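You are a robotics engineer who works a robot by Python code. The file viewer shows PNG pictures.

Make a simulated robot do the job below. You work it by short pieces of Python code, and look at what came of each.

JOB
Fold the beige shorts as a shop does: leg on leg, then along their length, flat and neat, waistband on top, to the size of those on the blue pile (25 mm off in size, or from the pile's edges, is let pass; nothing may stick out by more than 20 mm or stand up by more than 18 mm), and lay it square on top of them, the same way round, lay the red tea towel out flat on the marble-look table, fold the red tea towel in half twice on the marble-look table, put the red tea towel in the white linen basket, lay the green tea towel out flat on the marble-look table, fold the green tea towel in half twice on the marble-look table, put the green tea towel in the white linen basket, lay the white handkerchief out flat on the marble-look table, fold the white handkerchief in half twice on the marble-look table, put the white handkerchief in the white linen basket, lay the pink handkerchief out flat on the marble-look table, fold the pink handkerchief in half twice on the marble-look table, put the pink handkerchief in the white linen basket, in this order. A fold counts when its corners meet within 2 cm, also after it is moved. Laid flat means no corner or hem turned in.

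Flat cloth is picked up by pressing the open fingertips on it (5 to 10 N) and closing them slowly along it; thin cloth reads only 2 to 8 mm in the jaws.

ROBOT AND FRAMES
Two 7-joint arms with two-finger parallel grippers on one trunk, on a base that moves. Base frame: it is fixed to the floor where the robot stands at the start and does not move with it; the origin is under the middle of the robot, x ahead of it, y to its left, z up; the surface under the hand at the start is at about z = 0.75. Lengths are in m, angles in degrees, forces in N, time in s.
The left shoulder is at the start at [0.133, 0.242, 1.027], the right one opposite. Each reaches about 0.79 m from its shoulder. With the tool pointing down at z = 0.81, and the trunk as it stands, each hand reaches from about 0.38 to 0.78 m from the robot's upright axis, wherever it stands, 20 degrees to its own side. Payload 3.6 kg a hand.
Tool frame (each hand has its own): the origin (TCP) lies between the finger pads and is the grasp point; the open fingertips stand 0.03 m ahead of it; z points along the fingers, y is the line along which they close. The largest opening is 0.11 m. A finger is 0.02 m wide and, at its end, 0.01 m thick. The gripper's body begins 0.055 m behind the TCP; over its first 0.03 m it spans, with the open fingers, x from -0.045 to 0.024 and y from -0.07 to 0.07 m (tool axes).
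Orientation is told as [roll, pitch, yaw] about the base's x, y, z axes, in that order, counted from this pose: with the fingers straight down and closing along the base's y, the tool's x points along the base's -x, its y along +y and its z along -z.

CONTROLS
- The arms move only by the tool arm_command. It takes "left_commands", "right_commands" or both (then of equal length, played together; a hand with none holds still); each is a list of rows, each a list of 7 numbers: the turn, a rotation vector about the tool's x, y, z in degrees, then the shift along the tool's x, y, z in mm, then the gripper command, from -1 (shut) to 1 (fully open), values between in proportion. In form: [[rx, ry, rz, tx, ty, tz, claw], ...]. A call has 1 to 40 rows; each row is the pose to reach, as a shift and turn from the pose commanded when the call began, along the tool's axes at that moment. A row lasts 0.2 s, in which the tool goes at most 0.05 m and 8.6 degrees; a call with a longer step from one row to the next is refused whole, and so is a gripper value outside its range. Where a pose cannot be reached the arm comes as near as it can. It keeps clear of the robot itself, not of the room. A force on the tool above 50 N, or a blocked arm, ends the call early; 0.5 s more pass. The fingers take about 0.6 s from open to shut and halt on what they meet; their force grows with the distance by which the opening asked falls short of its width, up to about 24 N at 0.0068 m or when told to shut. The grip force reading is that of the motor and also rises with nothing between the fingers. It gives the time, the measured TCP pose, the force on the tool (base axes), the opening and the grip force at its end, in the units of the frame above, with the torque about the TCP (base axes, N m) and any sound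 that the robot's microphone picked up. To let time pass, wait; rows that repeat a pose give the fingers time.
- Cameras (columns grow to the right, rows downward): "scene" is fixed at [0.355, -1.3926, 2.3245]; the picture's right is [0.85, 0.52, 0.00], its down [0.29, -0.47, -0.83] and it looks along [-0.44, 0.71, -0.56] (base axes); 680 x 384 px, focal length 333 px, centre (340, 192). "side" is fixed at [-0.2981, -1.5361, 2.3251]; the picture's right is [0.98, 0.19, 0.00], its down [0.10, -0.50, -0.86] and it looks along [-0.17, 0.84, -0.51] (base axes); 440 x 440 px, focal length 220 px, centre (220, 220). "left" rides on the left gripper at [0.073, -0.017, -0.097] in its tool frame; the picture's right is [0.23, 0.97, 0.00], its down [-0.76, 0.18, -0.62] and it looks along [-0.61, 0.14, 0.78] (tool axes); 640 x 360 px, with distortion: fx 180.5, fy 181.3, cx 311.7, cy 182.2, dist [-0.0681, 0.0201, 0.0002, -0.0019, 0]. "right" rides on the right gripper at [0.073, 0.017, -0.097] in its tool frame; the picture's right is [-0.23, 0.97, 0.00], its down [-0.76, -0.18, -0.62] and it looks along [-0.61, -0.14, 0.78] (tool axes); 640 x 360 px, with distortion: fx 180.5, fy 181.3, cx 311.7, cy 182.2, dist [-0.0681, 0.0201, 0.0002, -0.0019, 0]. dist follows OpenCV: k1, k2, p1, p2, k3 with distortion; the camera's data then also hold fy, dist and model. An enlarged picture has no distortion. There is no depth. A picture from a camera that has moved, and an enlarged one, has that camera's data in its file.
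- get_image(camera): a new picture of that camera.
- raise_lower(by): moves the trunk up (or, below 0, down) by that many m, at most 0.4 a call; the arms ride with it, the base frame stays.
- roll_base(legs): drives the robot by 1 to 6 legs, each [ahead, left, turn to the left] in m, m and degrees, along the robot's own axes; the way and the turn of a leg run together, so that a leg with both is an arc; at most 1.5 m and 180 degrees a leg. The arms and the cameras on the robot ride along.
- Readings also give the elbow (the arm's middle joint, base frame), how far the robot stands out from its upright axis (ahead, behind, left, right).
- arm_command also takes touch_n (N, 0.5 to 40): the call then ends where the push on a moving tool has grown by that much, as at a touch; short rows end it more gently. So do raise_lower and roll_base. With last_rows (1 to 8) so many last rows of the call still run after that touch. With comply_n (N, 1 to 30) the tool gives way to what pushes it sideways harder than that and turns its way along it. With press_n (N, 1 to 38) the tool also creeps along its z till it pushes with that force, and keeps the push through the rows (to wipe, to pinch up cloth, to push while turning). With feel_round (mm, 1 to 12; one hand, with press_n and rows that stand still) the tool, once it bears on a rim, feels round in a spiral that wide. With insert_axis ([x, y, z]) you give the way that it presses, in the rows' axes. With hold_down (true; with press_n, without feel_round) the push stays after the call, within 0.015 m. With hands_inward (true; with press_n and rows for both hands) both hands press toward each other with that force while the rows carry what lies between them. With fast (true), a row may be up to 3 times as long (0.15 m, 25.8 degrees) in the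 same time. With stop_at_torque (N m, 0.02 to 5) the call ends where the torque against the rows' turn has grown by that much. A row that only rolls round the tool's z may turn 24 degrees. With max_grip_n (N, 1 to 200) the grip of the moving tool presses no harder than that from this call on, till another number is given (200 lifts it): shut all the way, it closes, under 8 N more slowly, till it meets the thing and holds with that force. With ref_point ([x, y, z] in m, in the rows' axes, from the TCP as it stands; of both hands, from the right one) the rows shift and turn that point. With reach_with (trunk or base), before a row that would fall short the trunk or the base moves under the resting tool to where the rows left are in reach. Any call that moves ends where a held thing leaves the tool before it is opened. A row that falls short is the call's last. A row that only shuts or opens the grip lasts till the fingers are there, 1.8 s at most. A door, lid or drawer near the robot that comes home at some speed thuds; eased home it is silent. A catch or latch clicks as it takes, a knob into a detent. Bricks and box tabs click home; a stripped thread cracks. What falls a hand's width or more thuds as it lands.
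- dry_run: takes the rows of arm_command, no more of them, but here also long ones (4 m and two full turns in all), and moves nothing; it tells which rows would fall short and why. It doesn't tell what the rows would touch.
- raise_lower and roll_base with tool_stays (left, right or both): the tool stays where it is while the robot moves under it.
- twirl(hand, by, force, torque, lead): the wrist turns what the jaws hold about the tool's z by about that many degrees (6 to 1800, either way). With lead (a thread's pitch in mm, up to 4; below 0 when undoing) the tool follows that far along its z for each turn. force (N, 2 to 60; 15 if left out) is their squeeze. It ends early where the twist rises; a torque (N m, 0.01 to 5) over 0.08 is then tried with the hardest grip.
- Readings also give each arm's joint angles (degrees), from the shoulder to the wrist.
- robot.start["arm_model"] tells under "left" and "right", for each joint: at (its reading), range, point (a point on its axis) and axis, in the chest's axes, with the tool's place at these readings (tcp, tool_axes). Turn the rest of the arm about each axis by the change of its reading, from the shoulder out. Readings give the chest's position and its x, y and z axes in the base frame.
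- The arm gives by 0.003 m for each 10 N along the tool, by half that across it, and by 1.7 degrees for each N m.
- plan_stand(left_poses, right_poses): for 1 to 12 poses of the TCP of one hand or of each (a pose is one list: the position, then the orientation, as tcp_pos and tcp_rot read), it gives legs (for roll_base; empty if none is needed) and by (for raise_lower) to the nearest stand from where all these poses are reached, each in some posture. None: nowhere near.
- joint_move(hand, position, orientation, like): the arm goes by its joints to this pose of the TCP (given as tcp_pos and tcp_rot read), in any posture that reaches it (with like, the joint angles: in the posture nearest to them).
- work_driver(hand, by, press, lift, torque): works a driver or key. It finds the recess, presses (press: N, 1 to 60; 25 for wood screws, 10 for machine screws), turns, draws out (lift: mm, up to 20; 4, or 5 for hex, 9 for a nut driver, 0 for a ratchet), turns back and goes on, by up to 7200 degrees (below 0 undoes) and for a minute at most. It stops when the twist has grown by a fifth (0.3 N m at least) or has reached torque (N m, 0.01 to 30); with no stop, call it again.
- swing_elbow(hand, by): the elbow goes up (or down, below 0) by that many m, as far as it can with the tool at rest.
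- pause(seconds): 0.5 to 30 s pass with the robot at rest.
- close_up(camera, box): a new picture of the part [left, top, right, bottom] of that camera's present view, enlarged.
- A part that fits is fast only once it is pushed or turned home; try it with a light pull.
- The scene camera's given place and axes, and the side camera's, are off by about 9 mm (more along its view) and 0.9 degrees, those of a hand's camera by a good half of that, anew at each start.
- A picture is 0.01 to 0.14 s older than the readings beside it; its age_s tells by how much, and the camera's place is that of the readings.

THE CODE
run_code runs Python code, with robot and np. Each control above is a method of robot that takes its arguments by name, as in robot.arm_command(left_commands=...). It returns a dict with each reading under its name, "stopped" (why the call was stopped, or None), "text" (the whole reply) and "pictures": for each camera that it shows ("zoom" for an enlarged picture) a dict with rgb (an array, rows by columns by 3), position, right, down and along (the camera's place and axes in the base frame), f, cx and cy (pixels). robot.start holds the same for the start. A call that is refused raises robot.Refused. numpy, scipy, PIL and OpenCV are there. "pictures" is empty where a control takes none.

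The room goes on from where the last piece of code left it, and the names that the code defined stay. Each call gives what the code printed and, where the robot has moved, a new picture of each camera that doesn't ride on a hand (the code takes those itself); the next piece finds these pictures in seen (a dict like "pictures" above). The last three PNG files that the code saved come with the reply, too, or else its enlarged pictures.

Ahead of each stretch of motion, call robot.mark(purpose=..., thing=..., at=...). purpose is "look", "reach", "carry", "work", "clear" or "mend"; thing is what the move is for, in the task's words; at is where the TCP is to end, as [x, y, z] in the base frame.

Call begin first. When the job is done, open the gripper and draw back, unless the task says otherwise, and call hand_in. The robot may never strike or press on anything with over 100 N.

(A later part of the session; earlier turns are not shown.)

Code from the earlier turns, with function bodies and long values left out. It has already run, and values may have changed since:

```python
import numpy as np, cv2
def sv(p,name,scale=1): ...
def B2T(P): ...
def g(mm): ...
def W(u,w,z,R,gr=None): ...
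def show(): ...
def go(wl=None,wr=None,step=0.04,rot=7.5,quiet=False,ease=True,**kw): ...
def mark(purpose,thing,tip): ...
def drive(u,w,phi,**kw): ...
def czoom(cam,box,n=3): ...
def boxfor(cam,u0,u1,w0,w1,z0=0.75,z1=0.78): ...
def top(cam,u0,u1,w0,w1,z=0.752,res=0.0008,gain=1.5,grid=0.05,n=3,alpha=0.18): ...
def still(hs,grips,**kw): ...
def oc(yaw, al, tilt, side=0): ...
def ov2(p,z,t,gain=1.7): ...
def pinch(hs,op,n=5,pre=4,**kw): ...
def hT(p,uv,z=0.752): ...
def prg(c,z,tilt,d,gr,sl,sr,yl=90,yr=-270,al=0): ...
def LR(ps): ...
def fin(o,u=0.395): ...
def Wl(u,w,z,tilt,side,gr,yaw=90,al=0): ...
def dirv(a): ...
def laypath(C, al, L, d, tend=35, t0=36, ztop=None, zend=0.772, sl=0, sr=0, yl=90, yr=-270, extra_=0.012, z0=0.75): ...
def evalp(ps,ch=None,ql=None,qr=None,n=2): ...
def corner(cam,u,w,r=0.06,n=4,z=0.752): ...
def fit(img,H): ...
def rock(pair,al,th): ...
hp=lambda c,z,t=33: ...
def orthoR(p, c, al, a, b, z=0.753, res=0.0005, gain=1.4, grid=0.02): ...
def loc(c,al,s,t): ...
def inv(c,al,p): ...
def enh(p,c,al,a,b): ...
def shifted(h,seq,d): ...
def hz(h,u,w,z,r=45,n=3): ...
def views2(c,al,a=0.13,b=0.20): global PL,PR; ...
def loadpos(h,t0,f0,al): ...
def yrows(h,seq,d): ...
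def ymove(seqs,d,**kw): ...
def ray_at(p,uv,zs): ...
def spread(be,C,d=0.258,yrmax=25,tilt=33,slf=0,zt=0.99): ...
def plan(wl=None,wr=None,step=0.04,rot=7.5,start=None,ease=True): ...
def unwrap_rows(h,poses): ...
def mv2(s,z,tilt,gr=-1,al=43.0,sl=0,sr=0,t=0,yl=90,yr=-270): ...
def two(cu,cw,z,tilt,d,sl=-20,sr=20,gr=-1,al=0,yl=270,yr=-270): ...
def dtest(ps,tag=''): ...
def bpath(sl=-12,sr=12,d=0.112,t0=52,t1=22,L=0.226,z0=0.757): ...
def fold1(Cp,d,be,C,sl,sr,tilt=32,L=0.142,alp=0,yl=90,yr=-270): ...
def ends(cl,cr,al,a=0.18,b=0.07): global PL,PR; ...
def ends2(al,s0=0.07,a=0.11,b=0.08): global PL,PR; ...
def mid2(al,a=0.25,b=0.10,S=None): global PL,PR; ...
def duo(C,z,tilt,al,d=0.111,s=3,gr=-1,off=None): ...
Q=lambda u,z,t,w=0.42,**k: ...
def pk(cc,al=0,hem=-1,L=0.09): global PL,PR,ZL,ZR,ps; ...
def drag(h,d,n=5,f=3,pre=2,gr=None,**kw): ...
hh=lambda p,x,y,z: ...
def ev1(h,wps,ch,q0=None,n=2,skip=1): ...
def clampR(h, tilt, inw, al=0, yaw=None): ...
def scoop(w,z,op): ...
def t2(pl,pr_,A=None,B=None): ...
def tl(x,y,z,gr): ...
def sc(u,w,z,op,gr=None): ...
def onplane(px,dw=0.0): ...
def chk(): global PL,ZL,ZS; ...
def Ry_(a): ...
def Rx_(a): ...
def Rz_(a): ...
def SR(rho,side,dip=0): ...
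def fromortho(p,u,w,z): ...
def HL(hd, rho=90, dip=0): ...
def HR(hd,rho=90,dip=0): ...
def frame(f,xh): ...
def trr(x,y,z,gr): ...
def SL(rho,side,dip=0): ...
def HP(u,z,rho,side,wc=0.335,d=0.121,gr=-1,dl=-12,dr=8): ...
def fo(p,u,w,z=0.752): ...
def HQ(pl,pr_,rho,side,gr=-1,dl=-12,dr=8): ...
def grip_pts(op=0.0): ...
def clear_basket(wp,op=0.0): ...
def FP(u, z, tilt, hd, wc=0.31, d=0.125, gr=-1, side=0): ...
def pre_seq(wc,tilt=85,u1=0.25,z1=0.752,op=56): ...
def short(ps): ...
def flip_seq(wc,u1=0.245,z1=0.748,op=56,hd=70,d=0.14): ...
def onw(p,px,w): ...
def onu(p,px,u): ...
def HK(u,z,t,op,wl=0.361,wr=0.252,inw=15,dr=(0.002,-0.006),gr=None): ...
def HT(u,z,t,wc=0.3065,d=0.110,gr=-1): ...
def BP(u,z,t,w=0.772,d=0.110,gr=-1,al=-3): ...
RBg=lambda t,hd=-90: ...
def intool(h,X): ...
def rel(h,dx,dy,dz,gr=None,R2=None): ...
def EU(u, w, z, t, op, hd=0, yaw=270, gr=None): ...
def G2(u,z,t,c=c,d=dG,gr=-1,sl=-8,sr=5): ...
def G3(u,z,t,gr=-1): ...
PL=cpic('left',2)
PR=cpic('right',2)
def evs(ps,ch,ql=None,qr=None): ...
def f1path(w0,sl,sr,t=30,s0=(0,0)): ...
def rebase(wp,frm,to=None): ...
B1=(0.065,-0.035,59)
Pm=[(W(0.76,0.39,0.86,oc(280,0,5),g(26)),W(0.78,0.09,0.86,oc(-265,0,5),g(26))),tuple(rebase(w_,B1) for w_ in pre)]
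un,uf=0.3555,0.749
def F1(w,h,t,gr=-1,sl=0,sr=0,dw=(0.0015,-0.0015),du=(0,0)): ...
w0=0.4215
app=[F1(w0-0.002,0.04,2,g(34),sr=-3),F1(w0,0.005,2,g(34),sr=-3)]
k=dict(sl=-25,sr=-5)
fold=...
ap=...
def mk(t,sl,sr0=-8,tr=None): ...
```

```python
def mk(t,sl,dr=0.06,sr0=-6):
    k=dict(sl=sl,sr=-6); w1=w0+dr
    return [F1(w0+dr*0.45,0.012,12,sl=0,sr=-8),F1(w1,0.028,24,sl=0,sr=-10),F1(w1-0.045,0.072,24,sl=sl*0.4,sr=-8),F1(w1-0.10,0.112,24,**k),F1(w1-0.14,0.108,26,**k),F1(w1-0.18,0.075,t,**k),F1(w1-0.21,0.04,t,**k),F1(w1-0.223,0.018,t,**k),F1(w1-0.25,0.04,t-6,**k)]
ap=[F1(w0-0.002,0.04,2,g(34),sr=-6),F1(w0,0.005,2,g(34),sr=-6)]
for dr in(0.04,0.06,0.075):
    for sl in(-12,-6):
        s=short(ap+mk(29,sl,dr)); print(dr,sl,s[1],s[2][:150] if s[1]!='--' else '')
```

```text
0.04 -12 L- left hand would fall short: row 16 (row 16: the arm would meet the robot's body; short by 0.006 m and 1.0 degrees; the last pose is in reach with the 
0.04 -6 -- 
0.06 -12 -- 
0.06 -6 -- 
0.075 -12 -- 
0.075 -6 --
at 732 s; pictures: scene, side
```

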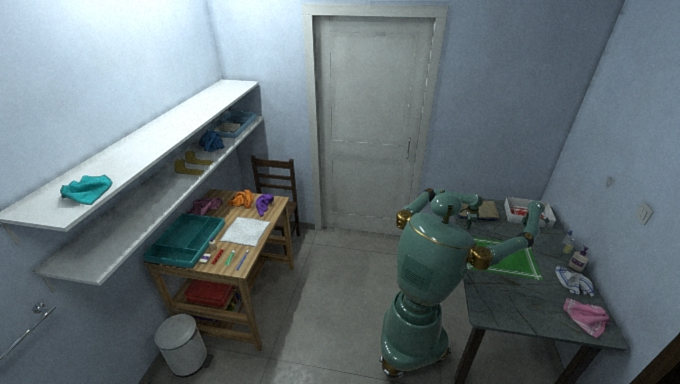

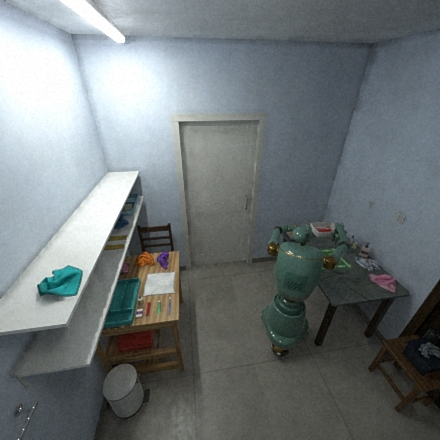

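```python
ap=[F1(w0-0.002,0.04,0,g(34),sr=-8),F1(w0,0.005,0,g(34),sr=-8)]
s=short(ap+[F1(w0,-0.003,0,g(34),sr=-8)]); print(s)
if s[1]=='--':
    mark('reach','green tea towel',(0.55,w0,0.755))
    r=go(*LR(ap),step=0.03,quiet=True)
    r=pinch(['left','right'],34,n=5); show()
    ZL=hz('left',un,w0,0.76,r=60); ZR=hz('right',uf,w0,0.755,r=60)
    sv(np.clip(np.vstack([ZL['rgb'],ZR['rgb']])*1.8,0,255),'a.png',1.5)
    sv(top('scene',0.26,0.84,0.05,0.5,res=0.0007,gain=1.5),'b.png',1.2)
```

```text
(5, '--', 'every row is in reach')
  >> left joints allow a turn about the tool's z of: [240.0, -160.0] | right joints allow a turn about the tool's z of: [270.0, -80.0]
  >> left_mean force: [-0.16, -0.33, 4.05] | right_mean force: [-0.16, -0.03, 3.93] | left joints allow a turn about the tool's z of: [240.0, -160.0] | right joints allow a turn about the tool's z of: [270.0, -80.0]
left tip [0.3548 0.4223 0.7564] rot [0.1, -0.3, 20.1] F [-0.6, -0.7, 5.3] w 0.0025 gf 24.6 elb [0.069 0.474 0.967] q [96.8, 7.7, -84.1, 84.0, 115.2, -113.4, 53.3]
right tip [0.7488 0.4197 0.7515] rot [-0.1, 8.0, -160.2] F [0.0, -0.6, 4.5] w 0.0024 gf 23.9 elb [0.557 0.18  0.992] q [100.4, 18.8, -76.4, 21.6, 100.7, -99.9, -86.7]
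t 736.9 base [ 0.064 -0.037] 59.0 chest [0.122 0.063 1.034] stopped None
at 737 s; pictures: scene, side, a.png, b.png
```

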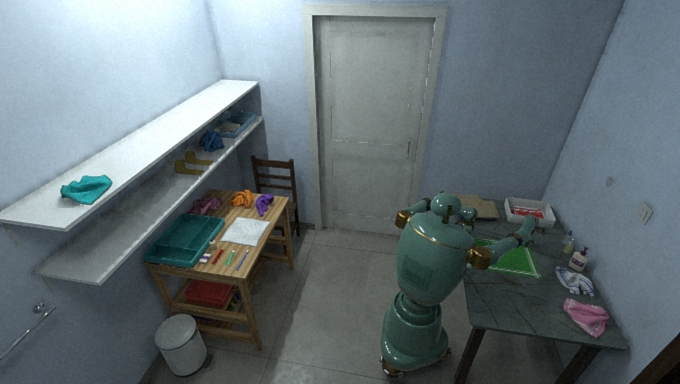

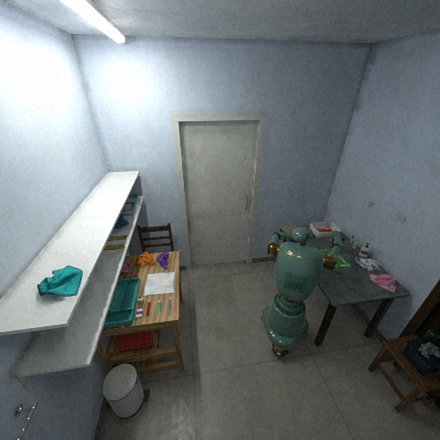

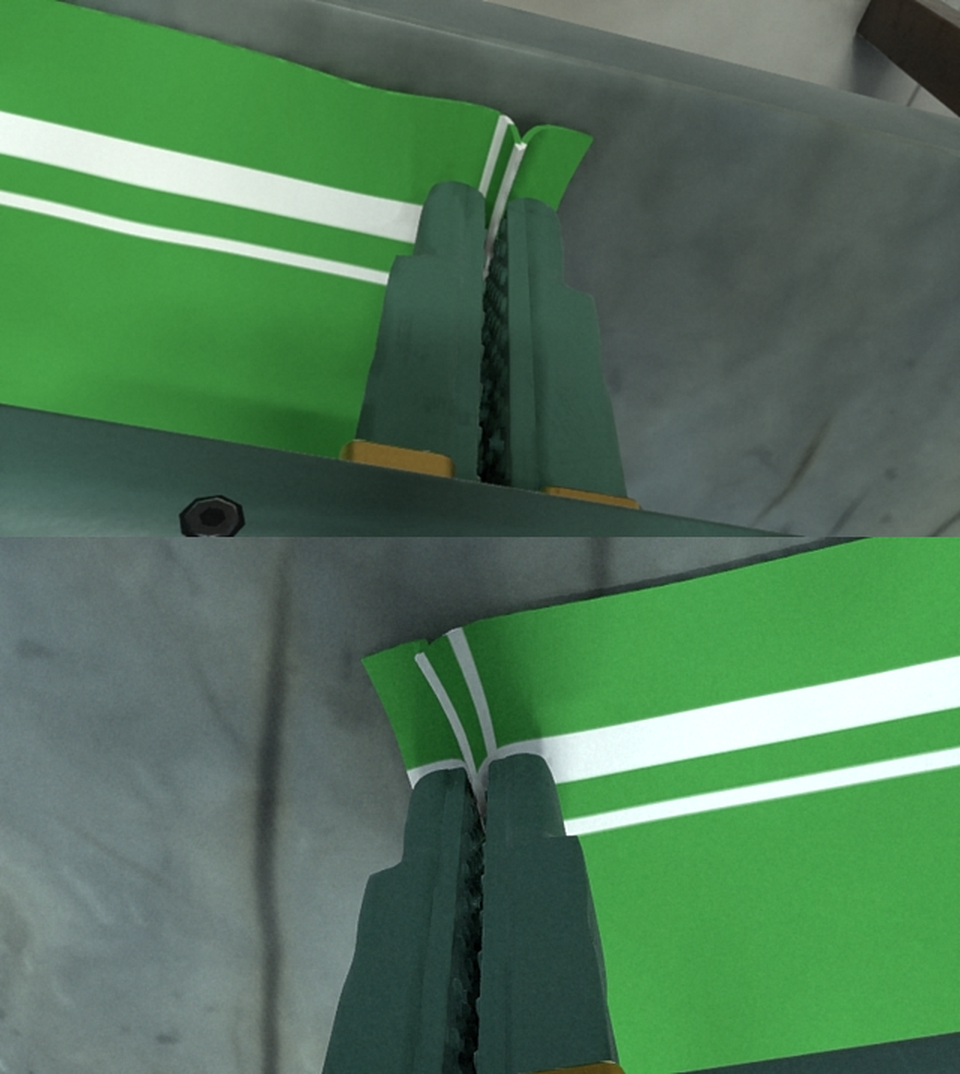

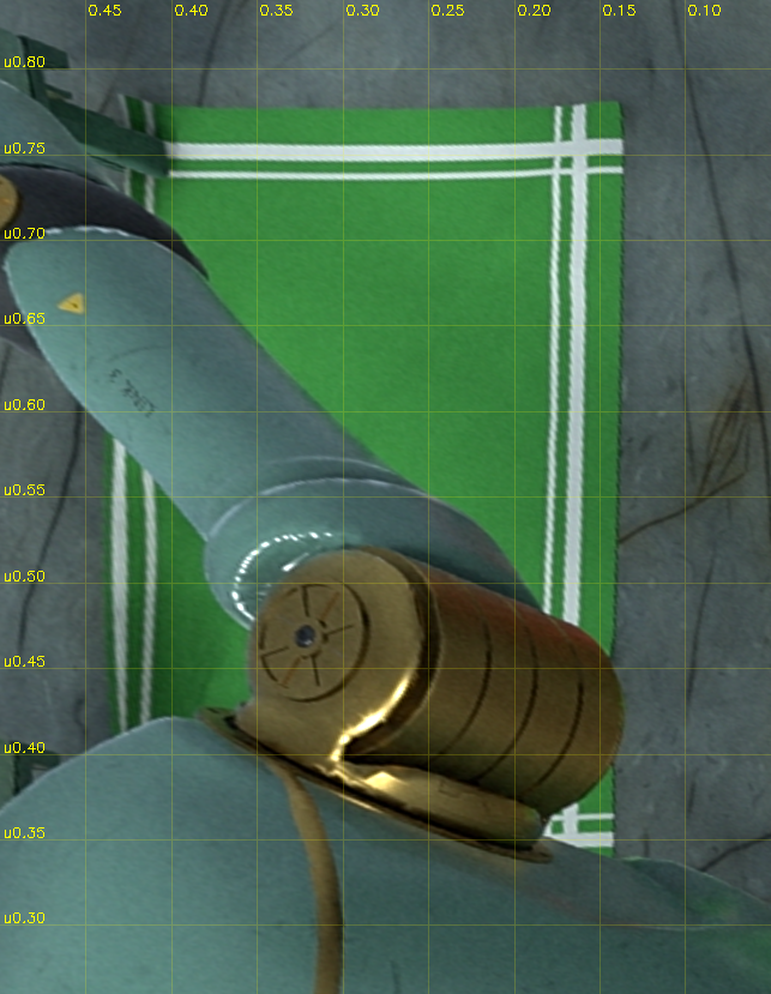

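```python
L_=mk(29,-6,0.055); w1=w0+0.055
pth=L_[:6]+[F1(w1-0.203,0.047,29,sl=-6,sr=-6)]
mark('work','green tea towel',(0.55,w1-0.22,0.77))
print(short(pth)[:2])
r=go(*LR(pth),step=0.025)
wc_=w1-0.22
ends((0.35,wc_+0.02),(0.755,wc_+0.02),90,a=0.13,b=0.06)
sv(top('scene',0.26,0.84,0.1,0.5,res=0.0007,gain=1.5),'b.png',1.2)
sv(np.clip(np.vstack([PL['rgb'],PR['rgb']])*1.5,0,255),'c.png',1.5)
```

```text
(11, '--')
  >> left joints allow a turn about the tool's z of: [290.0, -80.0] | right joints allow a turn about the tool's z of: [250.0, -90.0]
left tip [0.3551 0.2746 0.8026] rot [28.9, -5.1, 17.1] F [-0.6, 0.0, -0.9] w 0.0025 gf 24.1 elb [0.168 0.395 1.069] q [117.8, -15.7, -101.2, 105.3, 116.5, -119.4, 100.4]
right tip [0.7505 0.2715 0.7959] rot [-28.9, 5.3, -162.9] F [-0.3, -0.2, -0.9] w 0.0022 gf 24.0 elb [ 0.645 -0.111  0.997] q [84.7, 76.3, -68.6, 97.1, 102.6, -70.1, -79.6]
t 740.4 base [ 0.064 -0.037] 59.0 chest [0.123 0.064 1.033] stopped None
at 741 s; pictures: scene, side, a.png, b.png, c.png
```

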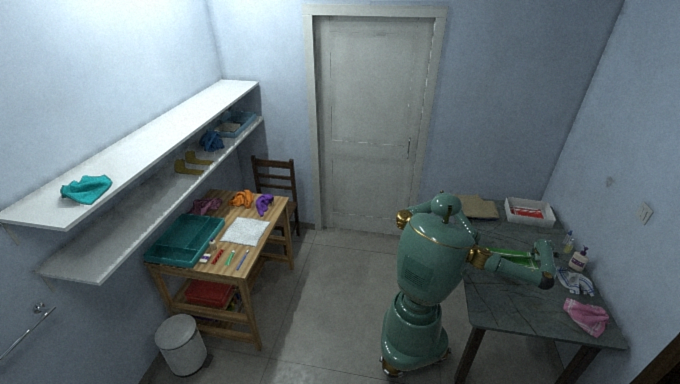

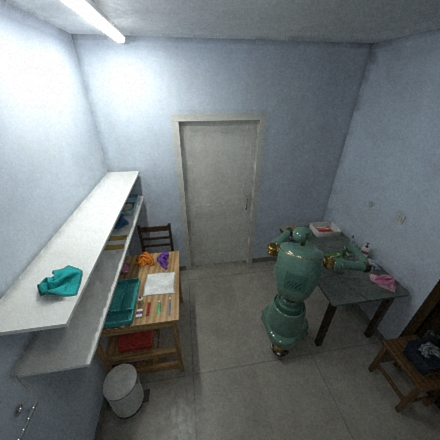

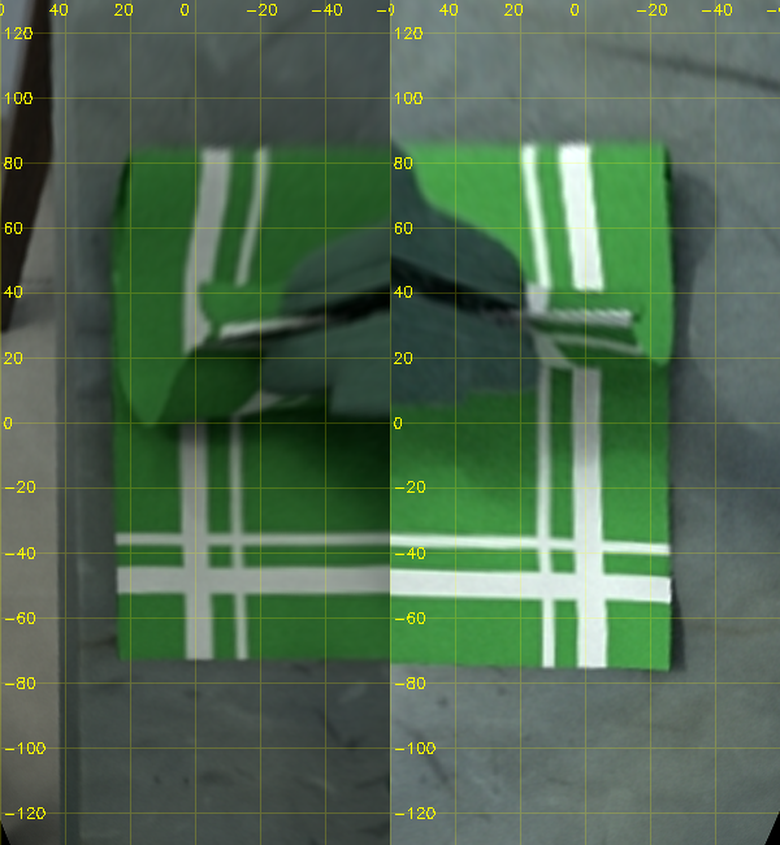

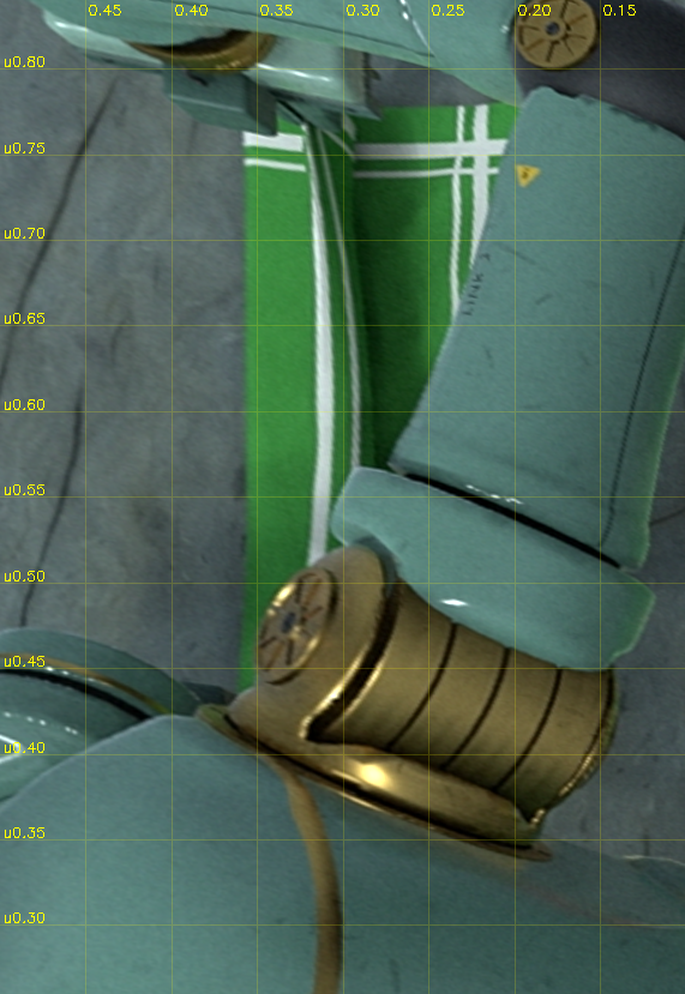

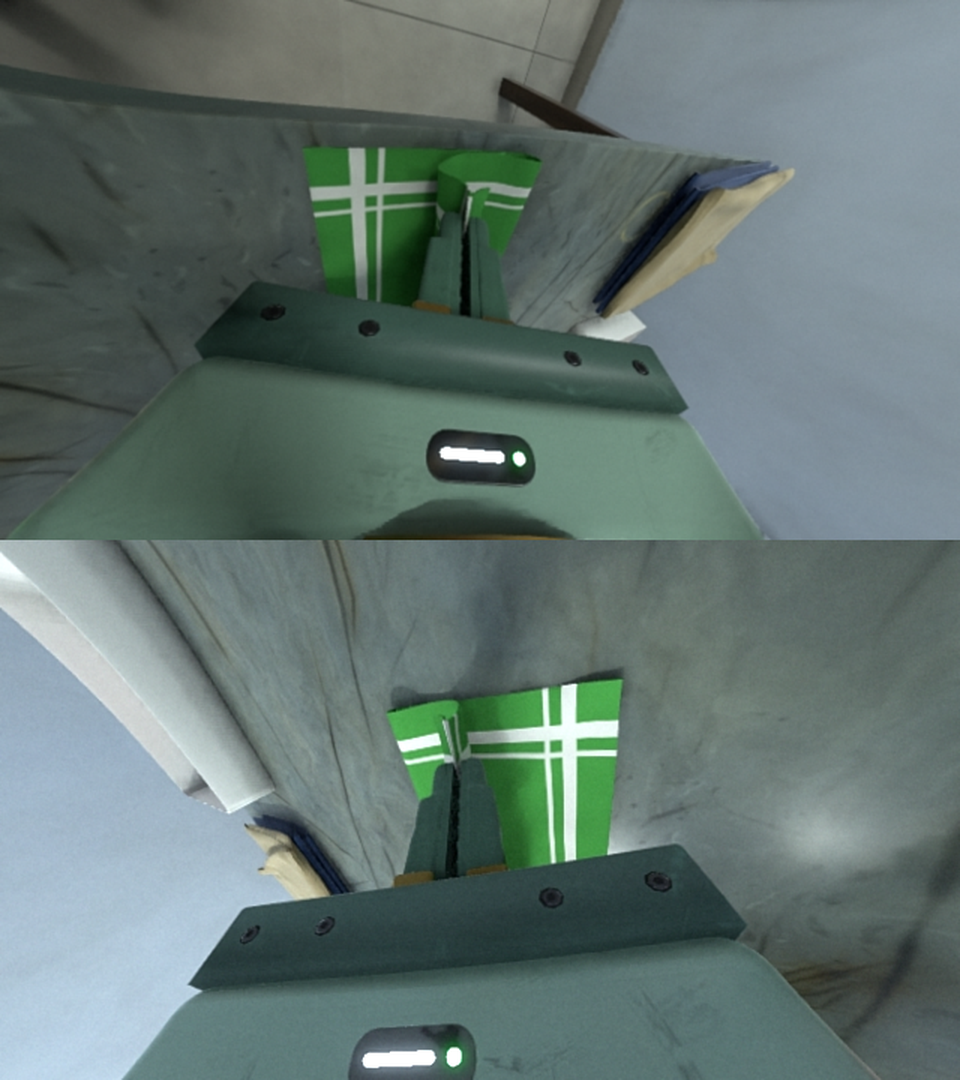

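```python
k=dict(sl=-6,sr=-6,du=(0.001,-0.001))
lay=[F1(0.256,0.028,30,**k),F1(0.2465,0.015,30,**k)]
out=[F1(0.232,0.016,28,g(22),**k),F1(0.215,0.03,23,g(22),**k),F1(0.21,0.06,16,g(26),**k)]
print(short(lay+out))
r=go(*LR(lay),step=0.015,quiet=True)
mark('clear','green tea towel',(0.55,0.21,0.81))
r=still(['left','right'],[g(14),g(22)])
r=go(*LR(out),step=0.015)
ends((0.35,0.27),(0.755,0.27),90,a=0.12,b=0.06)
sv(np.clip(np.vstack([PL['rgb'],PR['rgb']])*1.5,0,255),'c.png',1.5)
sv(top('scene',0.26,0.84,0.1,0.5,res=0.0007,gain=1.5),'b.png',1.2)
```

```text
(5, '--', 'every row is in reach')
  >> left joints allow a turn about the tool's z of: [290.0, -70.0] | right joints allow a turn about the tool's z of: [250.0, -80.0]
  >> left_mean force: [-0.67, -0.12, -1.18] | right_mean force: [-0.14, -0.1, -0.85] | left joints allow a turn about the tool's z of: [290.0, -70.0] | right joints allow a turn about the tool's z of: [250.0, -80.0]
  >> left joints allow a turn about the tool's z of: [300.0, -90.0] | right joints allow a turn about the tool's z of: [240.0, -100.0]
left tip [0.3559 0.2114 0.8155] rot [16.2, -5.9, 18.2] F [-0.4, -0.4, -0.9] w 0.0255 gf 0.1 elb [0.173 0.39  1.061] q [115.2, -17.0, -94.0, 105.2, 120.0, -115.2, 100.0]
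right tip [0.7476 0.2092 0.8105] rot [-16.0, 5.8, -161.6] F [-0.2, 0.0, -0.9] w 0.0253 gf 0.0 elb [ 0.641 -0.128  1.009] q [86.8, 79.8, -66.6, 100.4, 110.5, -90.7, -72.9]
t 745.1 base [ 0.064 -0.037] 59.0 chest [0.123 0.063 1.034] stopped None
at 745 s; pictures: scene, side, a.png, c.png, b.png
```

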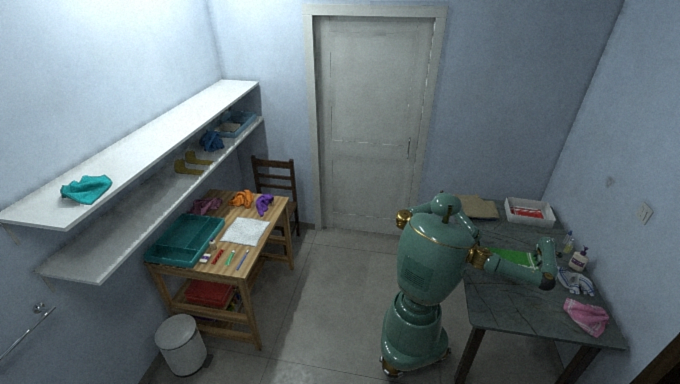

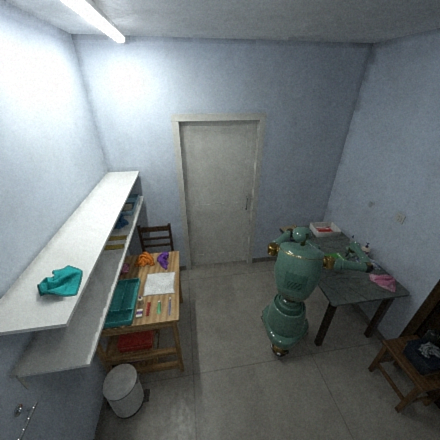

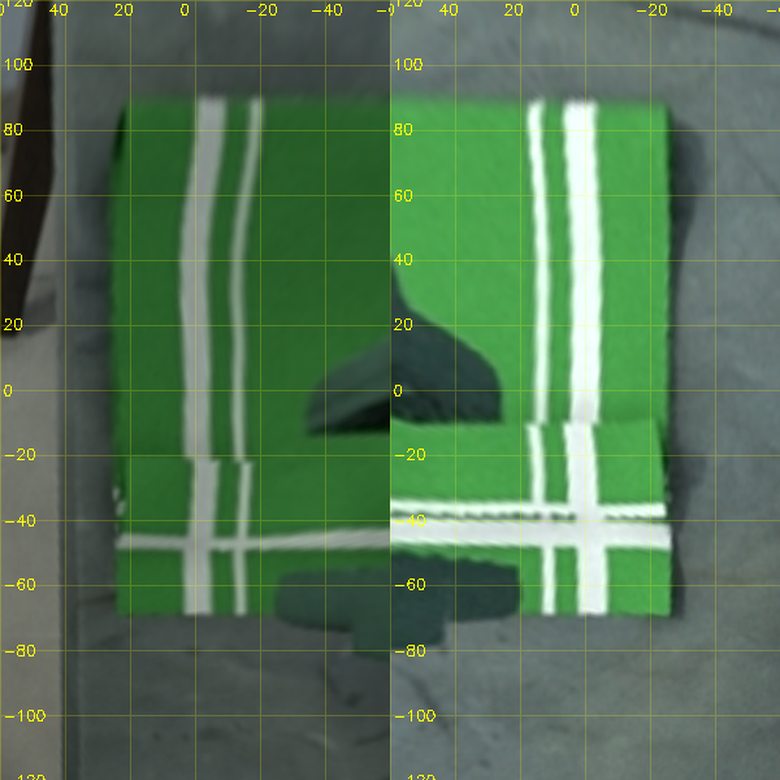

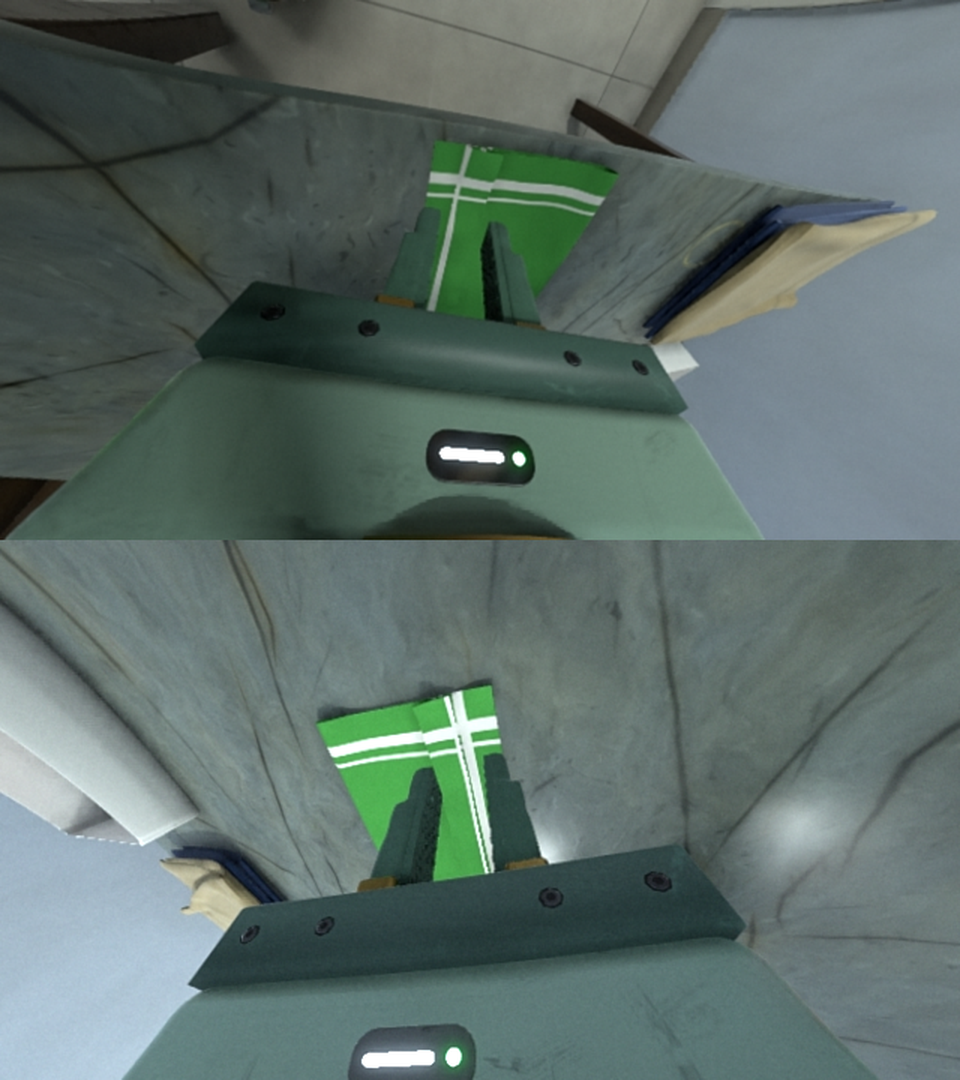

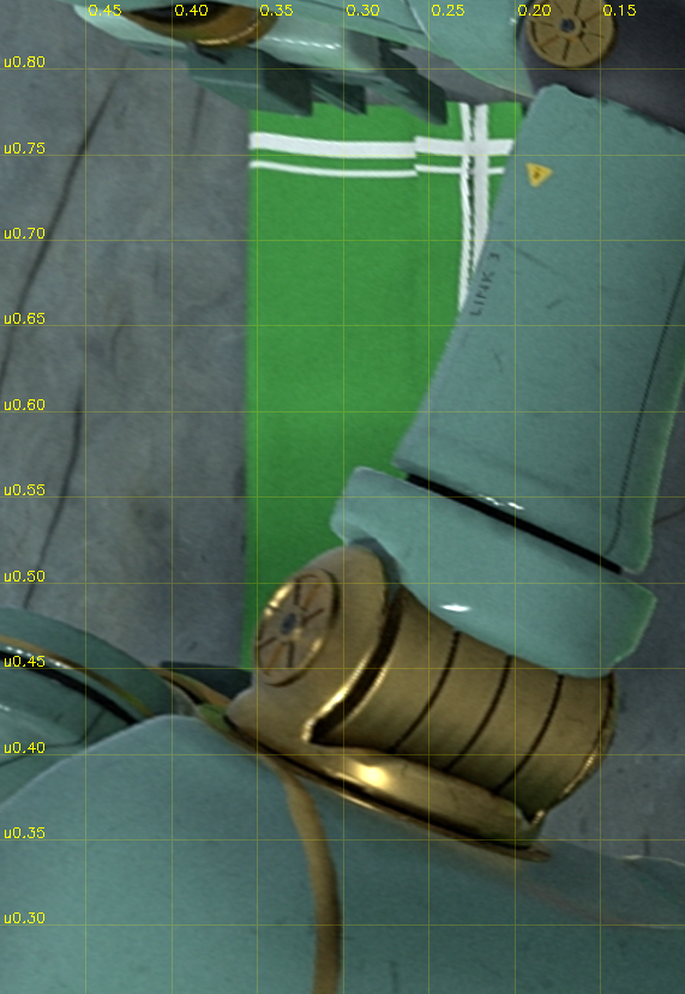

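```python
ZL=hz('left',0.335,0.24,0.76,r=28); ZR=hz('right',0.772,0.24,0.755,r=28)
sv(np.clip(np.vstack([ZL['rgb'],ZR['rgb']])*2.0,0,255),'a.png',1.5)
ps=czoom('scene',boxfor('scene',0.66,0.80,0.19,0.33,0.75,0.77),4); sv(np.clip(ps['rgb']*1.9,0,255),'b.png',2)
print(np.round(B2T(ZL['position']),3),np.round(B2T(ZR['position']),3))
```

```text
[0.264 0.162 0.927] [0.806 0.155 0.933]
at 745 s; pictures: a.png, b.png
```

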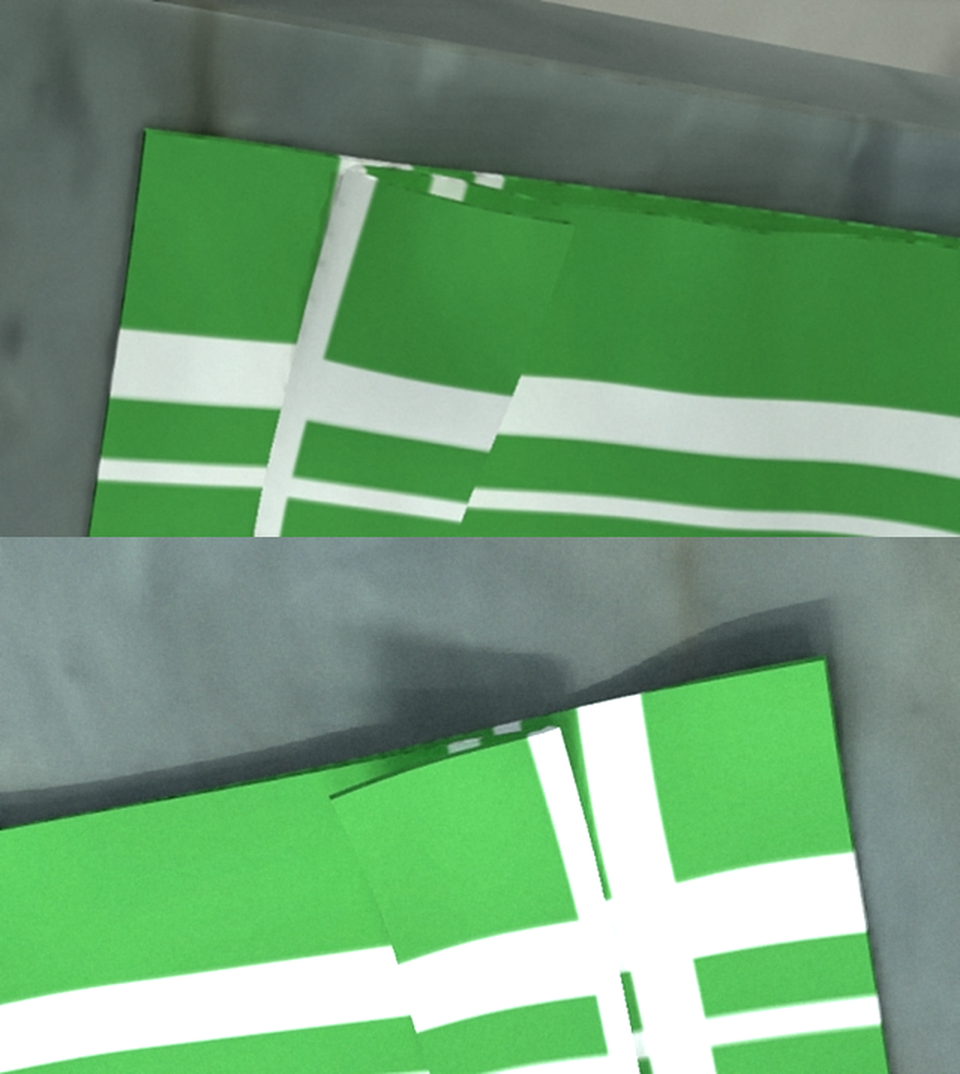

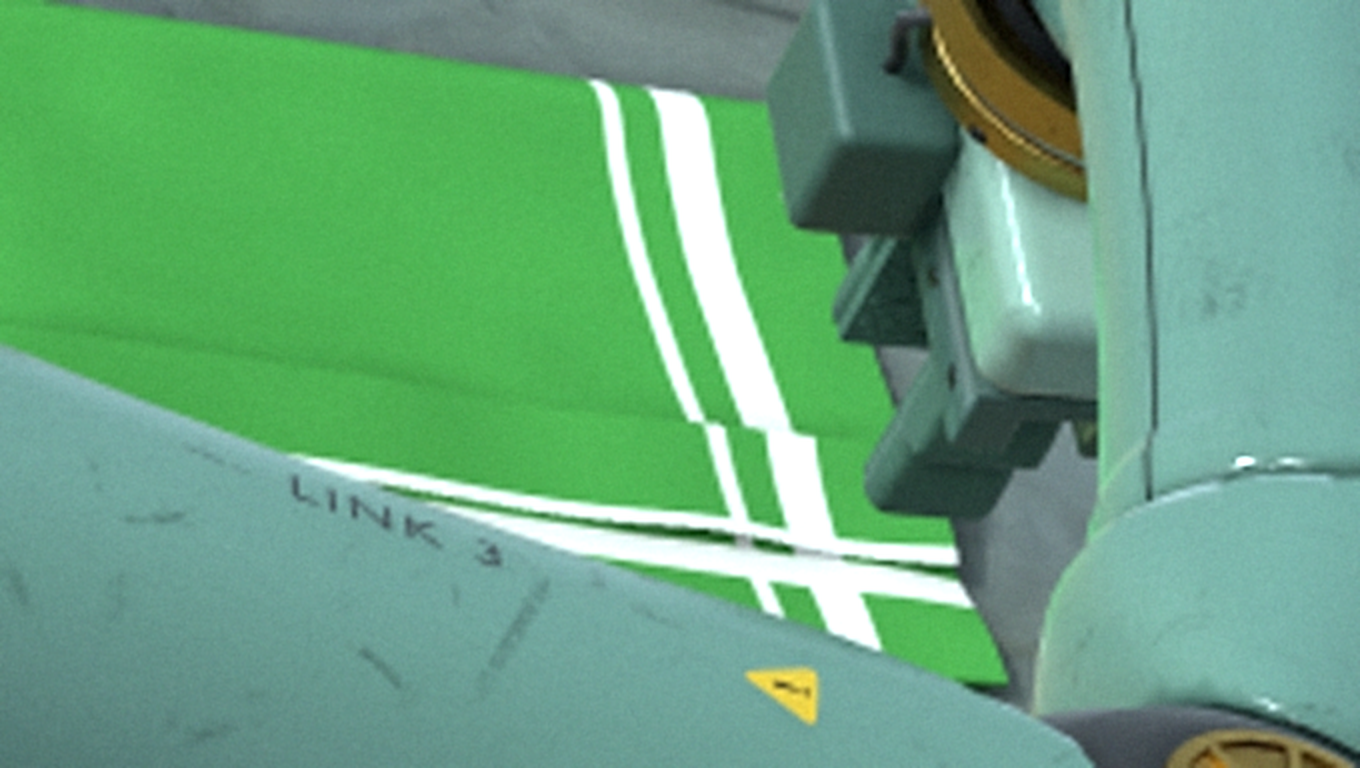

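```python
def FL(wl_,zl,wr_,zr,t=-12,op=40,ul=0.39,ur=0.70): return (EU(ul,wl_,zl,t,op,90,270),EU(ur,wr_,zr,t,op,90,-270))
zl,zr=0.759,0.7525; hl,hr=0.2225,0.2275
ap=[FL(0.255,0.80,0.26,0.795,-4),FL(0.263,zl+0.003,0.269,zr+0.003)]
arc=[FL(hl+a/1000,zl+b/1000,hr+a/1000,zr+b/1000) for a,b in[(26,1.5),(21,2.5),(18.5,8),(14,13.5),(8,16),(-5,14),(-16,8),(-22,6)]]
print(short(ap+arc))
mark('mend','green tea towel',(0.55,0.265,0.76))
r=go(*LR(ap),step=0.025,quiet=True)
r=still(['left','right'],[g(40)]*4,press_n=1.5); show()
ZL=hz('left',0.385,0.24,0.76,r=60); ZR=hz('right',0.705,0.245,0.755,r=60)
sv(np.clip(np.vstack([ZL['rgb'],ZR['rgb']])*1.8,0,255),'a.png',1.5)
```

```text
(8, '--', 'every row is in reach')
  >> left joints allow a turn about the tool's z of: [270.0, -140.0] | right joints allow a turn about the tool's z of: [240.0, -140.0]
  >> left_mean force: [0.06, -0.46, -0.63] | right_mean force: [-0.29, 0.18, -0.86] | left joints allow a turn about the tool's z of: [260.0, -140.0] | right joints allow a turn about the tool's z of: [240.0, -140.0]
left tip [0.3899 0.2431 0.763 ] rot [-11.8, 0.4, 19.9] F [0.0, -0.7, 0.0] w 0.0405 gf 0.1 elb [0.135 0.422 0.953] q [93.8, -7.8, -84.2, 86.6, 120.6, -110.2, 69.4]
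right tip [0.7002 0.2492 0.7564] rot [12.0, -0.1, -160.0] F [-0.6, 0.3, 0.4] w 0.0403 gf 0.2 elb [0.646 0.011 0.986] q [95.8, 54.2, -80.5, 80.3, 125.2, -124.2, -51.7]
t 748.0 base [ 0.064 -0.036] 59.0 chest [0.123 0.064 1.033] stopped None
at 748 s; pictures: scene, side, a.png
```

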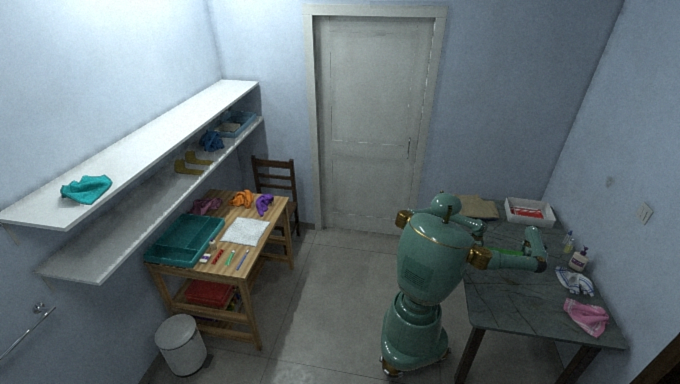

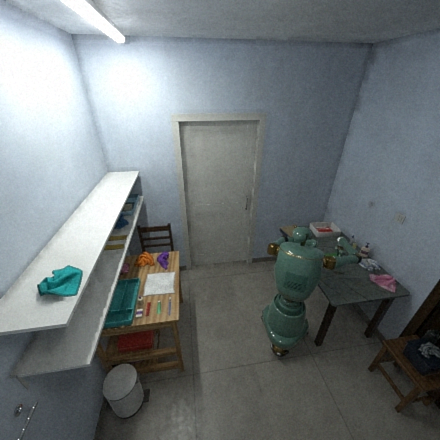

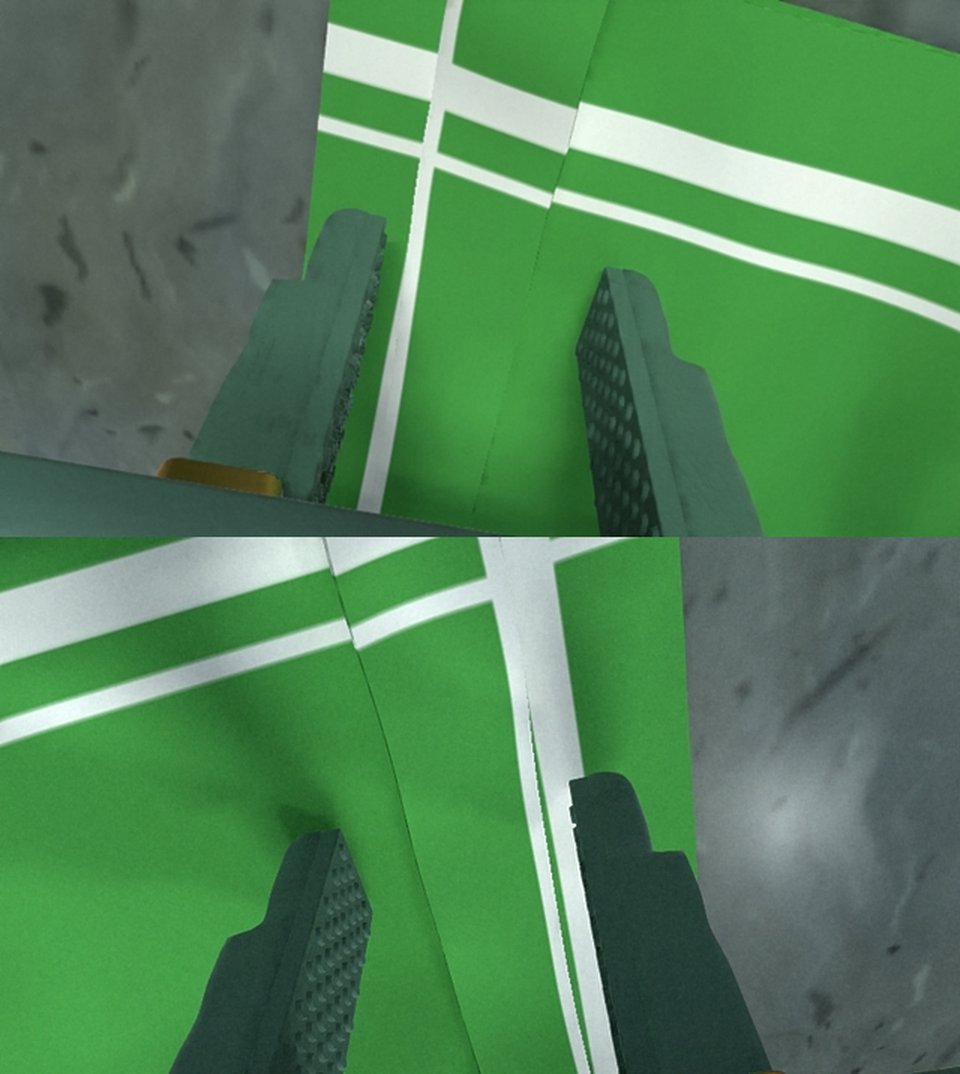

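```python
zl,zr=0.7588,0.7522
for p_,px,z in[(ZL,(530,300),zl+0.003),(ZL,(405,300),zl+0.002),(ZR,(410,840-537),zr+0.005),(ZR,(545,840-537),zr+0.002)]: print(hh(p_,*px,z))
def FA(a,b,**k): return FL(hl+a/1000,zl+b/1000,hr+a/1000,zr+b/1000,**k)
r=go(*LR([FL(0.262,zl+0.0012,0.268,zr+0.0015),FL(0.2475,zl+0.0009,0.2535,zr+0.0012)]),step=0.006)
ZL=hz('left',0.385,0.24,0.76,r=45); ZR=hz('right',0.705,0.245,0.755,r=45)
sv(np.clip(np.vstack([ZL['rgb'],ZR['rgb']])*1.8,0,255),'a.png',1.5)
```

```text
[0.3856 0.2502 0.7618]
[0.3949 0.2263 0.7608]
[0.7057 0.2587 0.7572]
[0.6954 0.2341 0.7542]
  >> left joints allow a turn about the tool's z of: [270.0, -140.0] | right joints allow a turn about the tool's z of: [240.0, -140.0]
left tip [0.3898 0.2277 0.7637] rot [-12.2, -0.2, 19.9] F [0.0, -0.3, -0.8] w 0.0405 gf 0.1 elb [0.139 0.417 0.952] q [93.6, -8.7, -84.6, 88.0, 119.7, -109.0, 71.1]
right tip [0.7002 0.2333 0.7572] rot [12.1, -0.1, -160.0] F [-0.4, 0.1, -0.9] w 0.0403 gf 0.0 elb [ 0.649 -0.005  0.988] q [95.4, 57.2, -80.5, 83.8, 125.5, -124.0, -51.2]
t 749.1 base [ 0.064 -0.037] 59.0 chest [0.123 0.064 1.033] stopped None
at 749 s; pictures: scene, side, a.png
```

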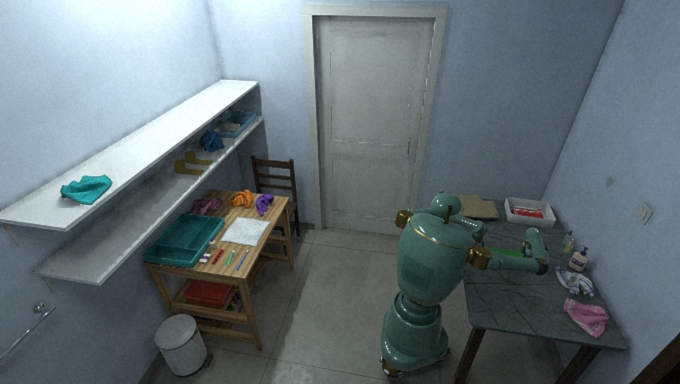

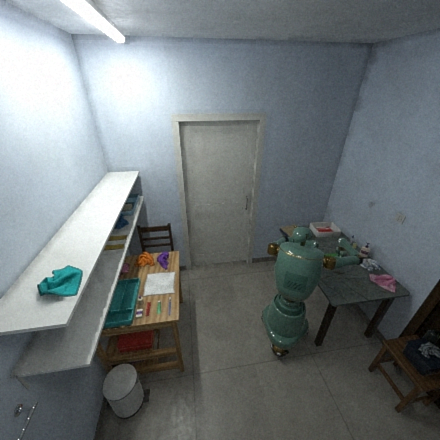

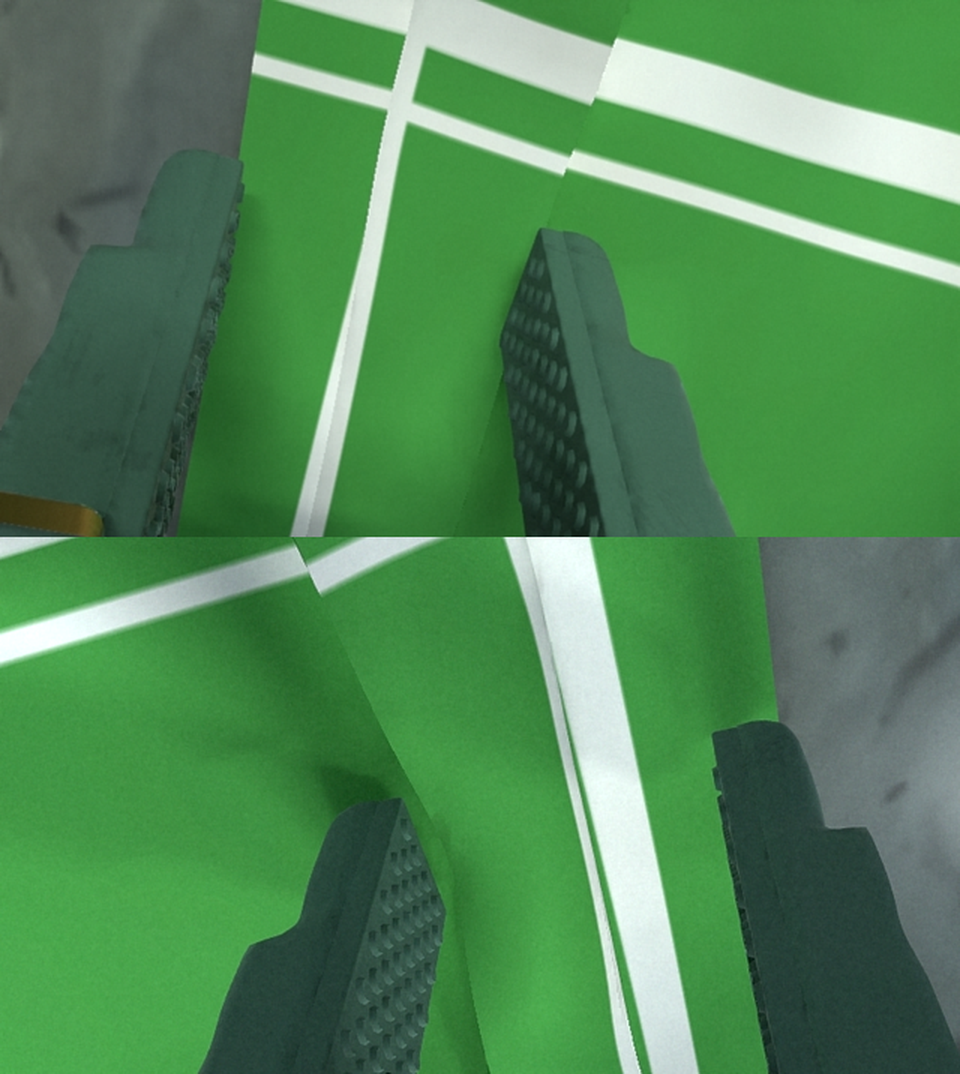

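```python
hl,hr=0.2235,0.2305
r=go(*LR([FA(20.5,1.5),FA(18.5,6),FA(15,11.5)]),step=0.004)
ZL=hz('left',0.385,0.235,0.765,r=60); ZR=hz('right',0.705,0.24,0.76,r=60)
sv(np.clip(np.vstack([ZL['rgb'],ZR['rgb']])*1.8,0,255),'a.png',1.5)
```

```text
>> left joints allow a turn about the tool's z of: [270.0, -140.0] | right joints allow a turn about the tool's z of: [240.0, -140.0]
left tip [0.3907 0.2187 0.7744] rot [-12.0, -0.1, 20.2] F [0.0, -0.5, -0.6] w 0.0405 gf 0.0 elb [0.145 0.415 0.961] q [95.4, -9.8, -84.6, 88.4, 121.3, -109.1, 73.1]
right tip [0.6995 0.2265 0.7679] rot [12.1, -0.1, -160.0] F [-0.1, 0.2, -1.1] w 0.0403 gf 0.1 elb [ 0.65  -0.013  0.993] q [96.7, 58.8, -80.7, 85.8, 127.4, -125.6, -49.8]
t 750.6 base [ 0.064 -0.037] 59.0 chest [0.123 0.064 1.033] stopped None
at 751 s; pictures: scene, side, a.png
```

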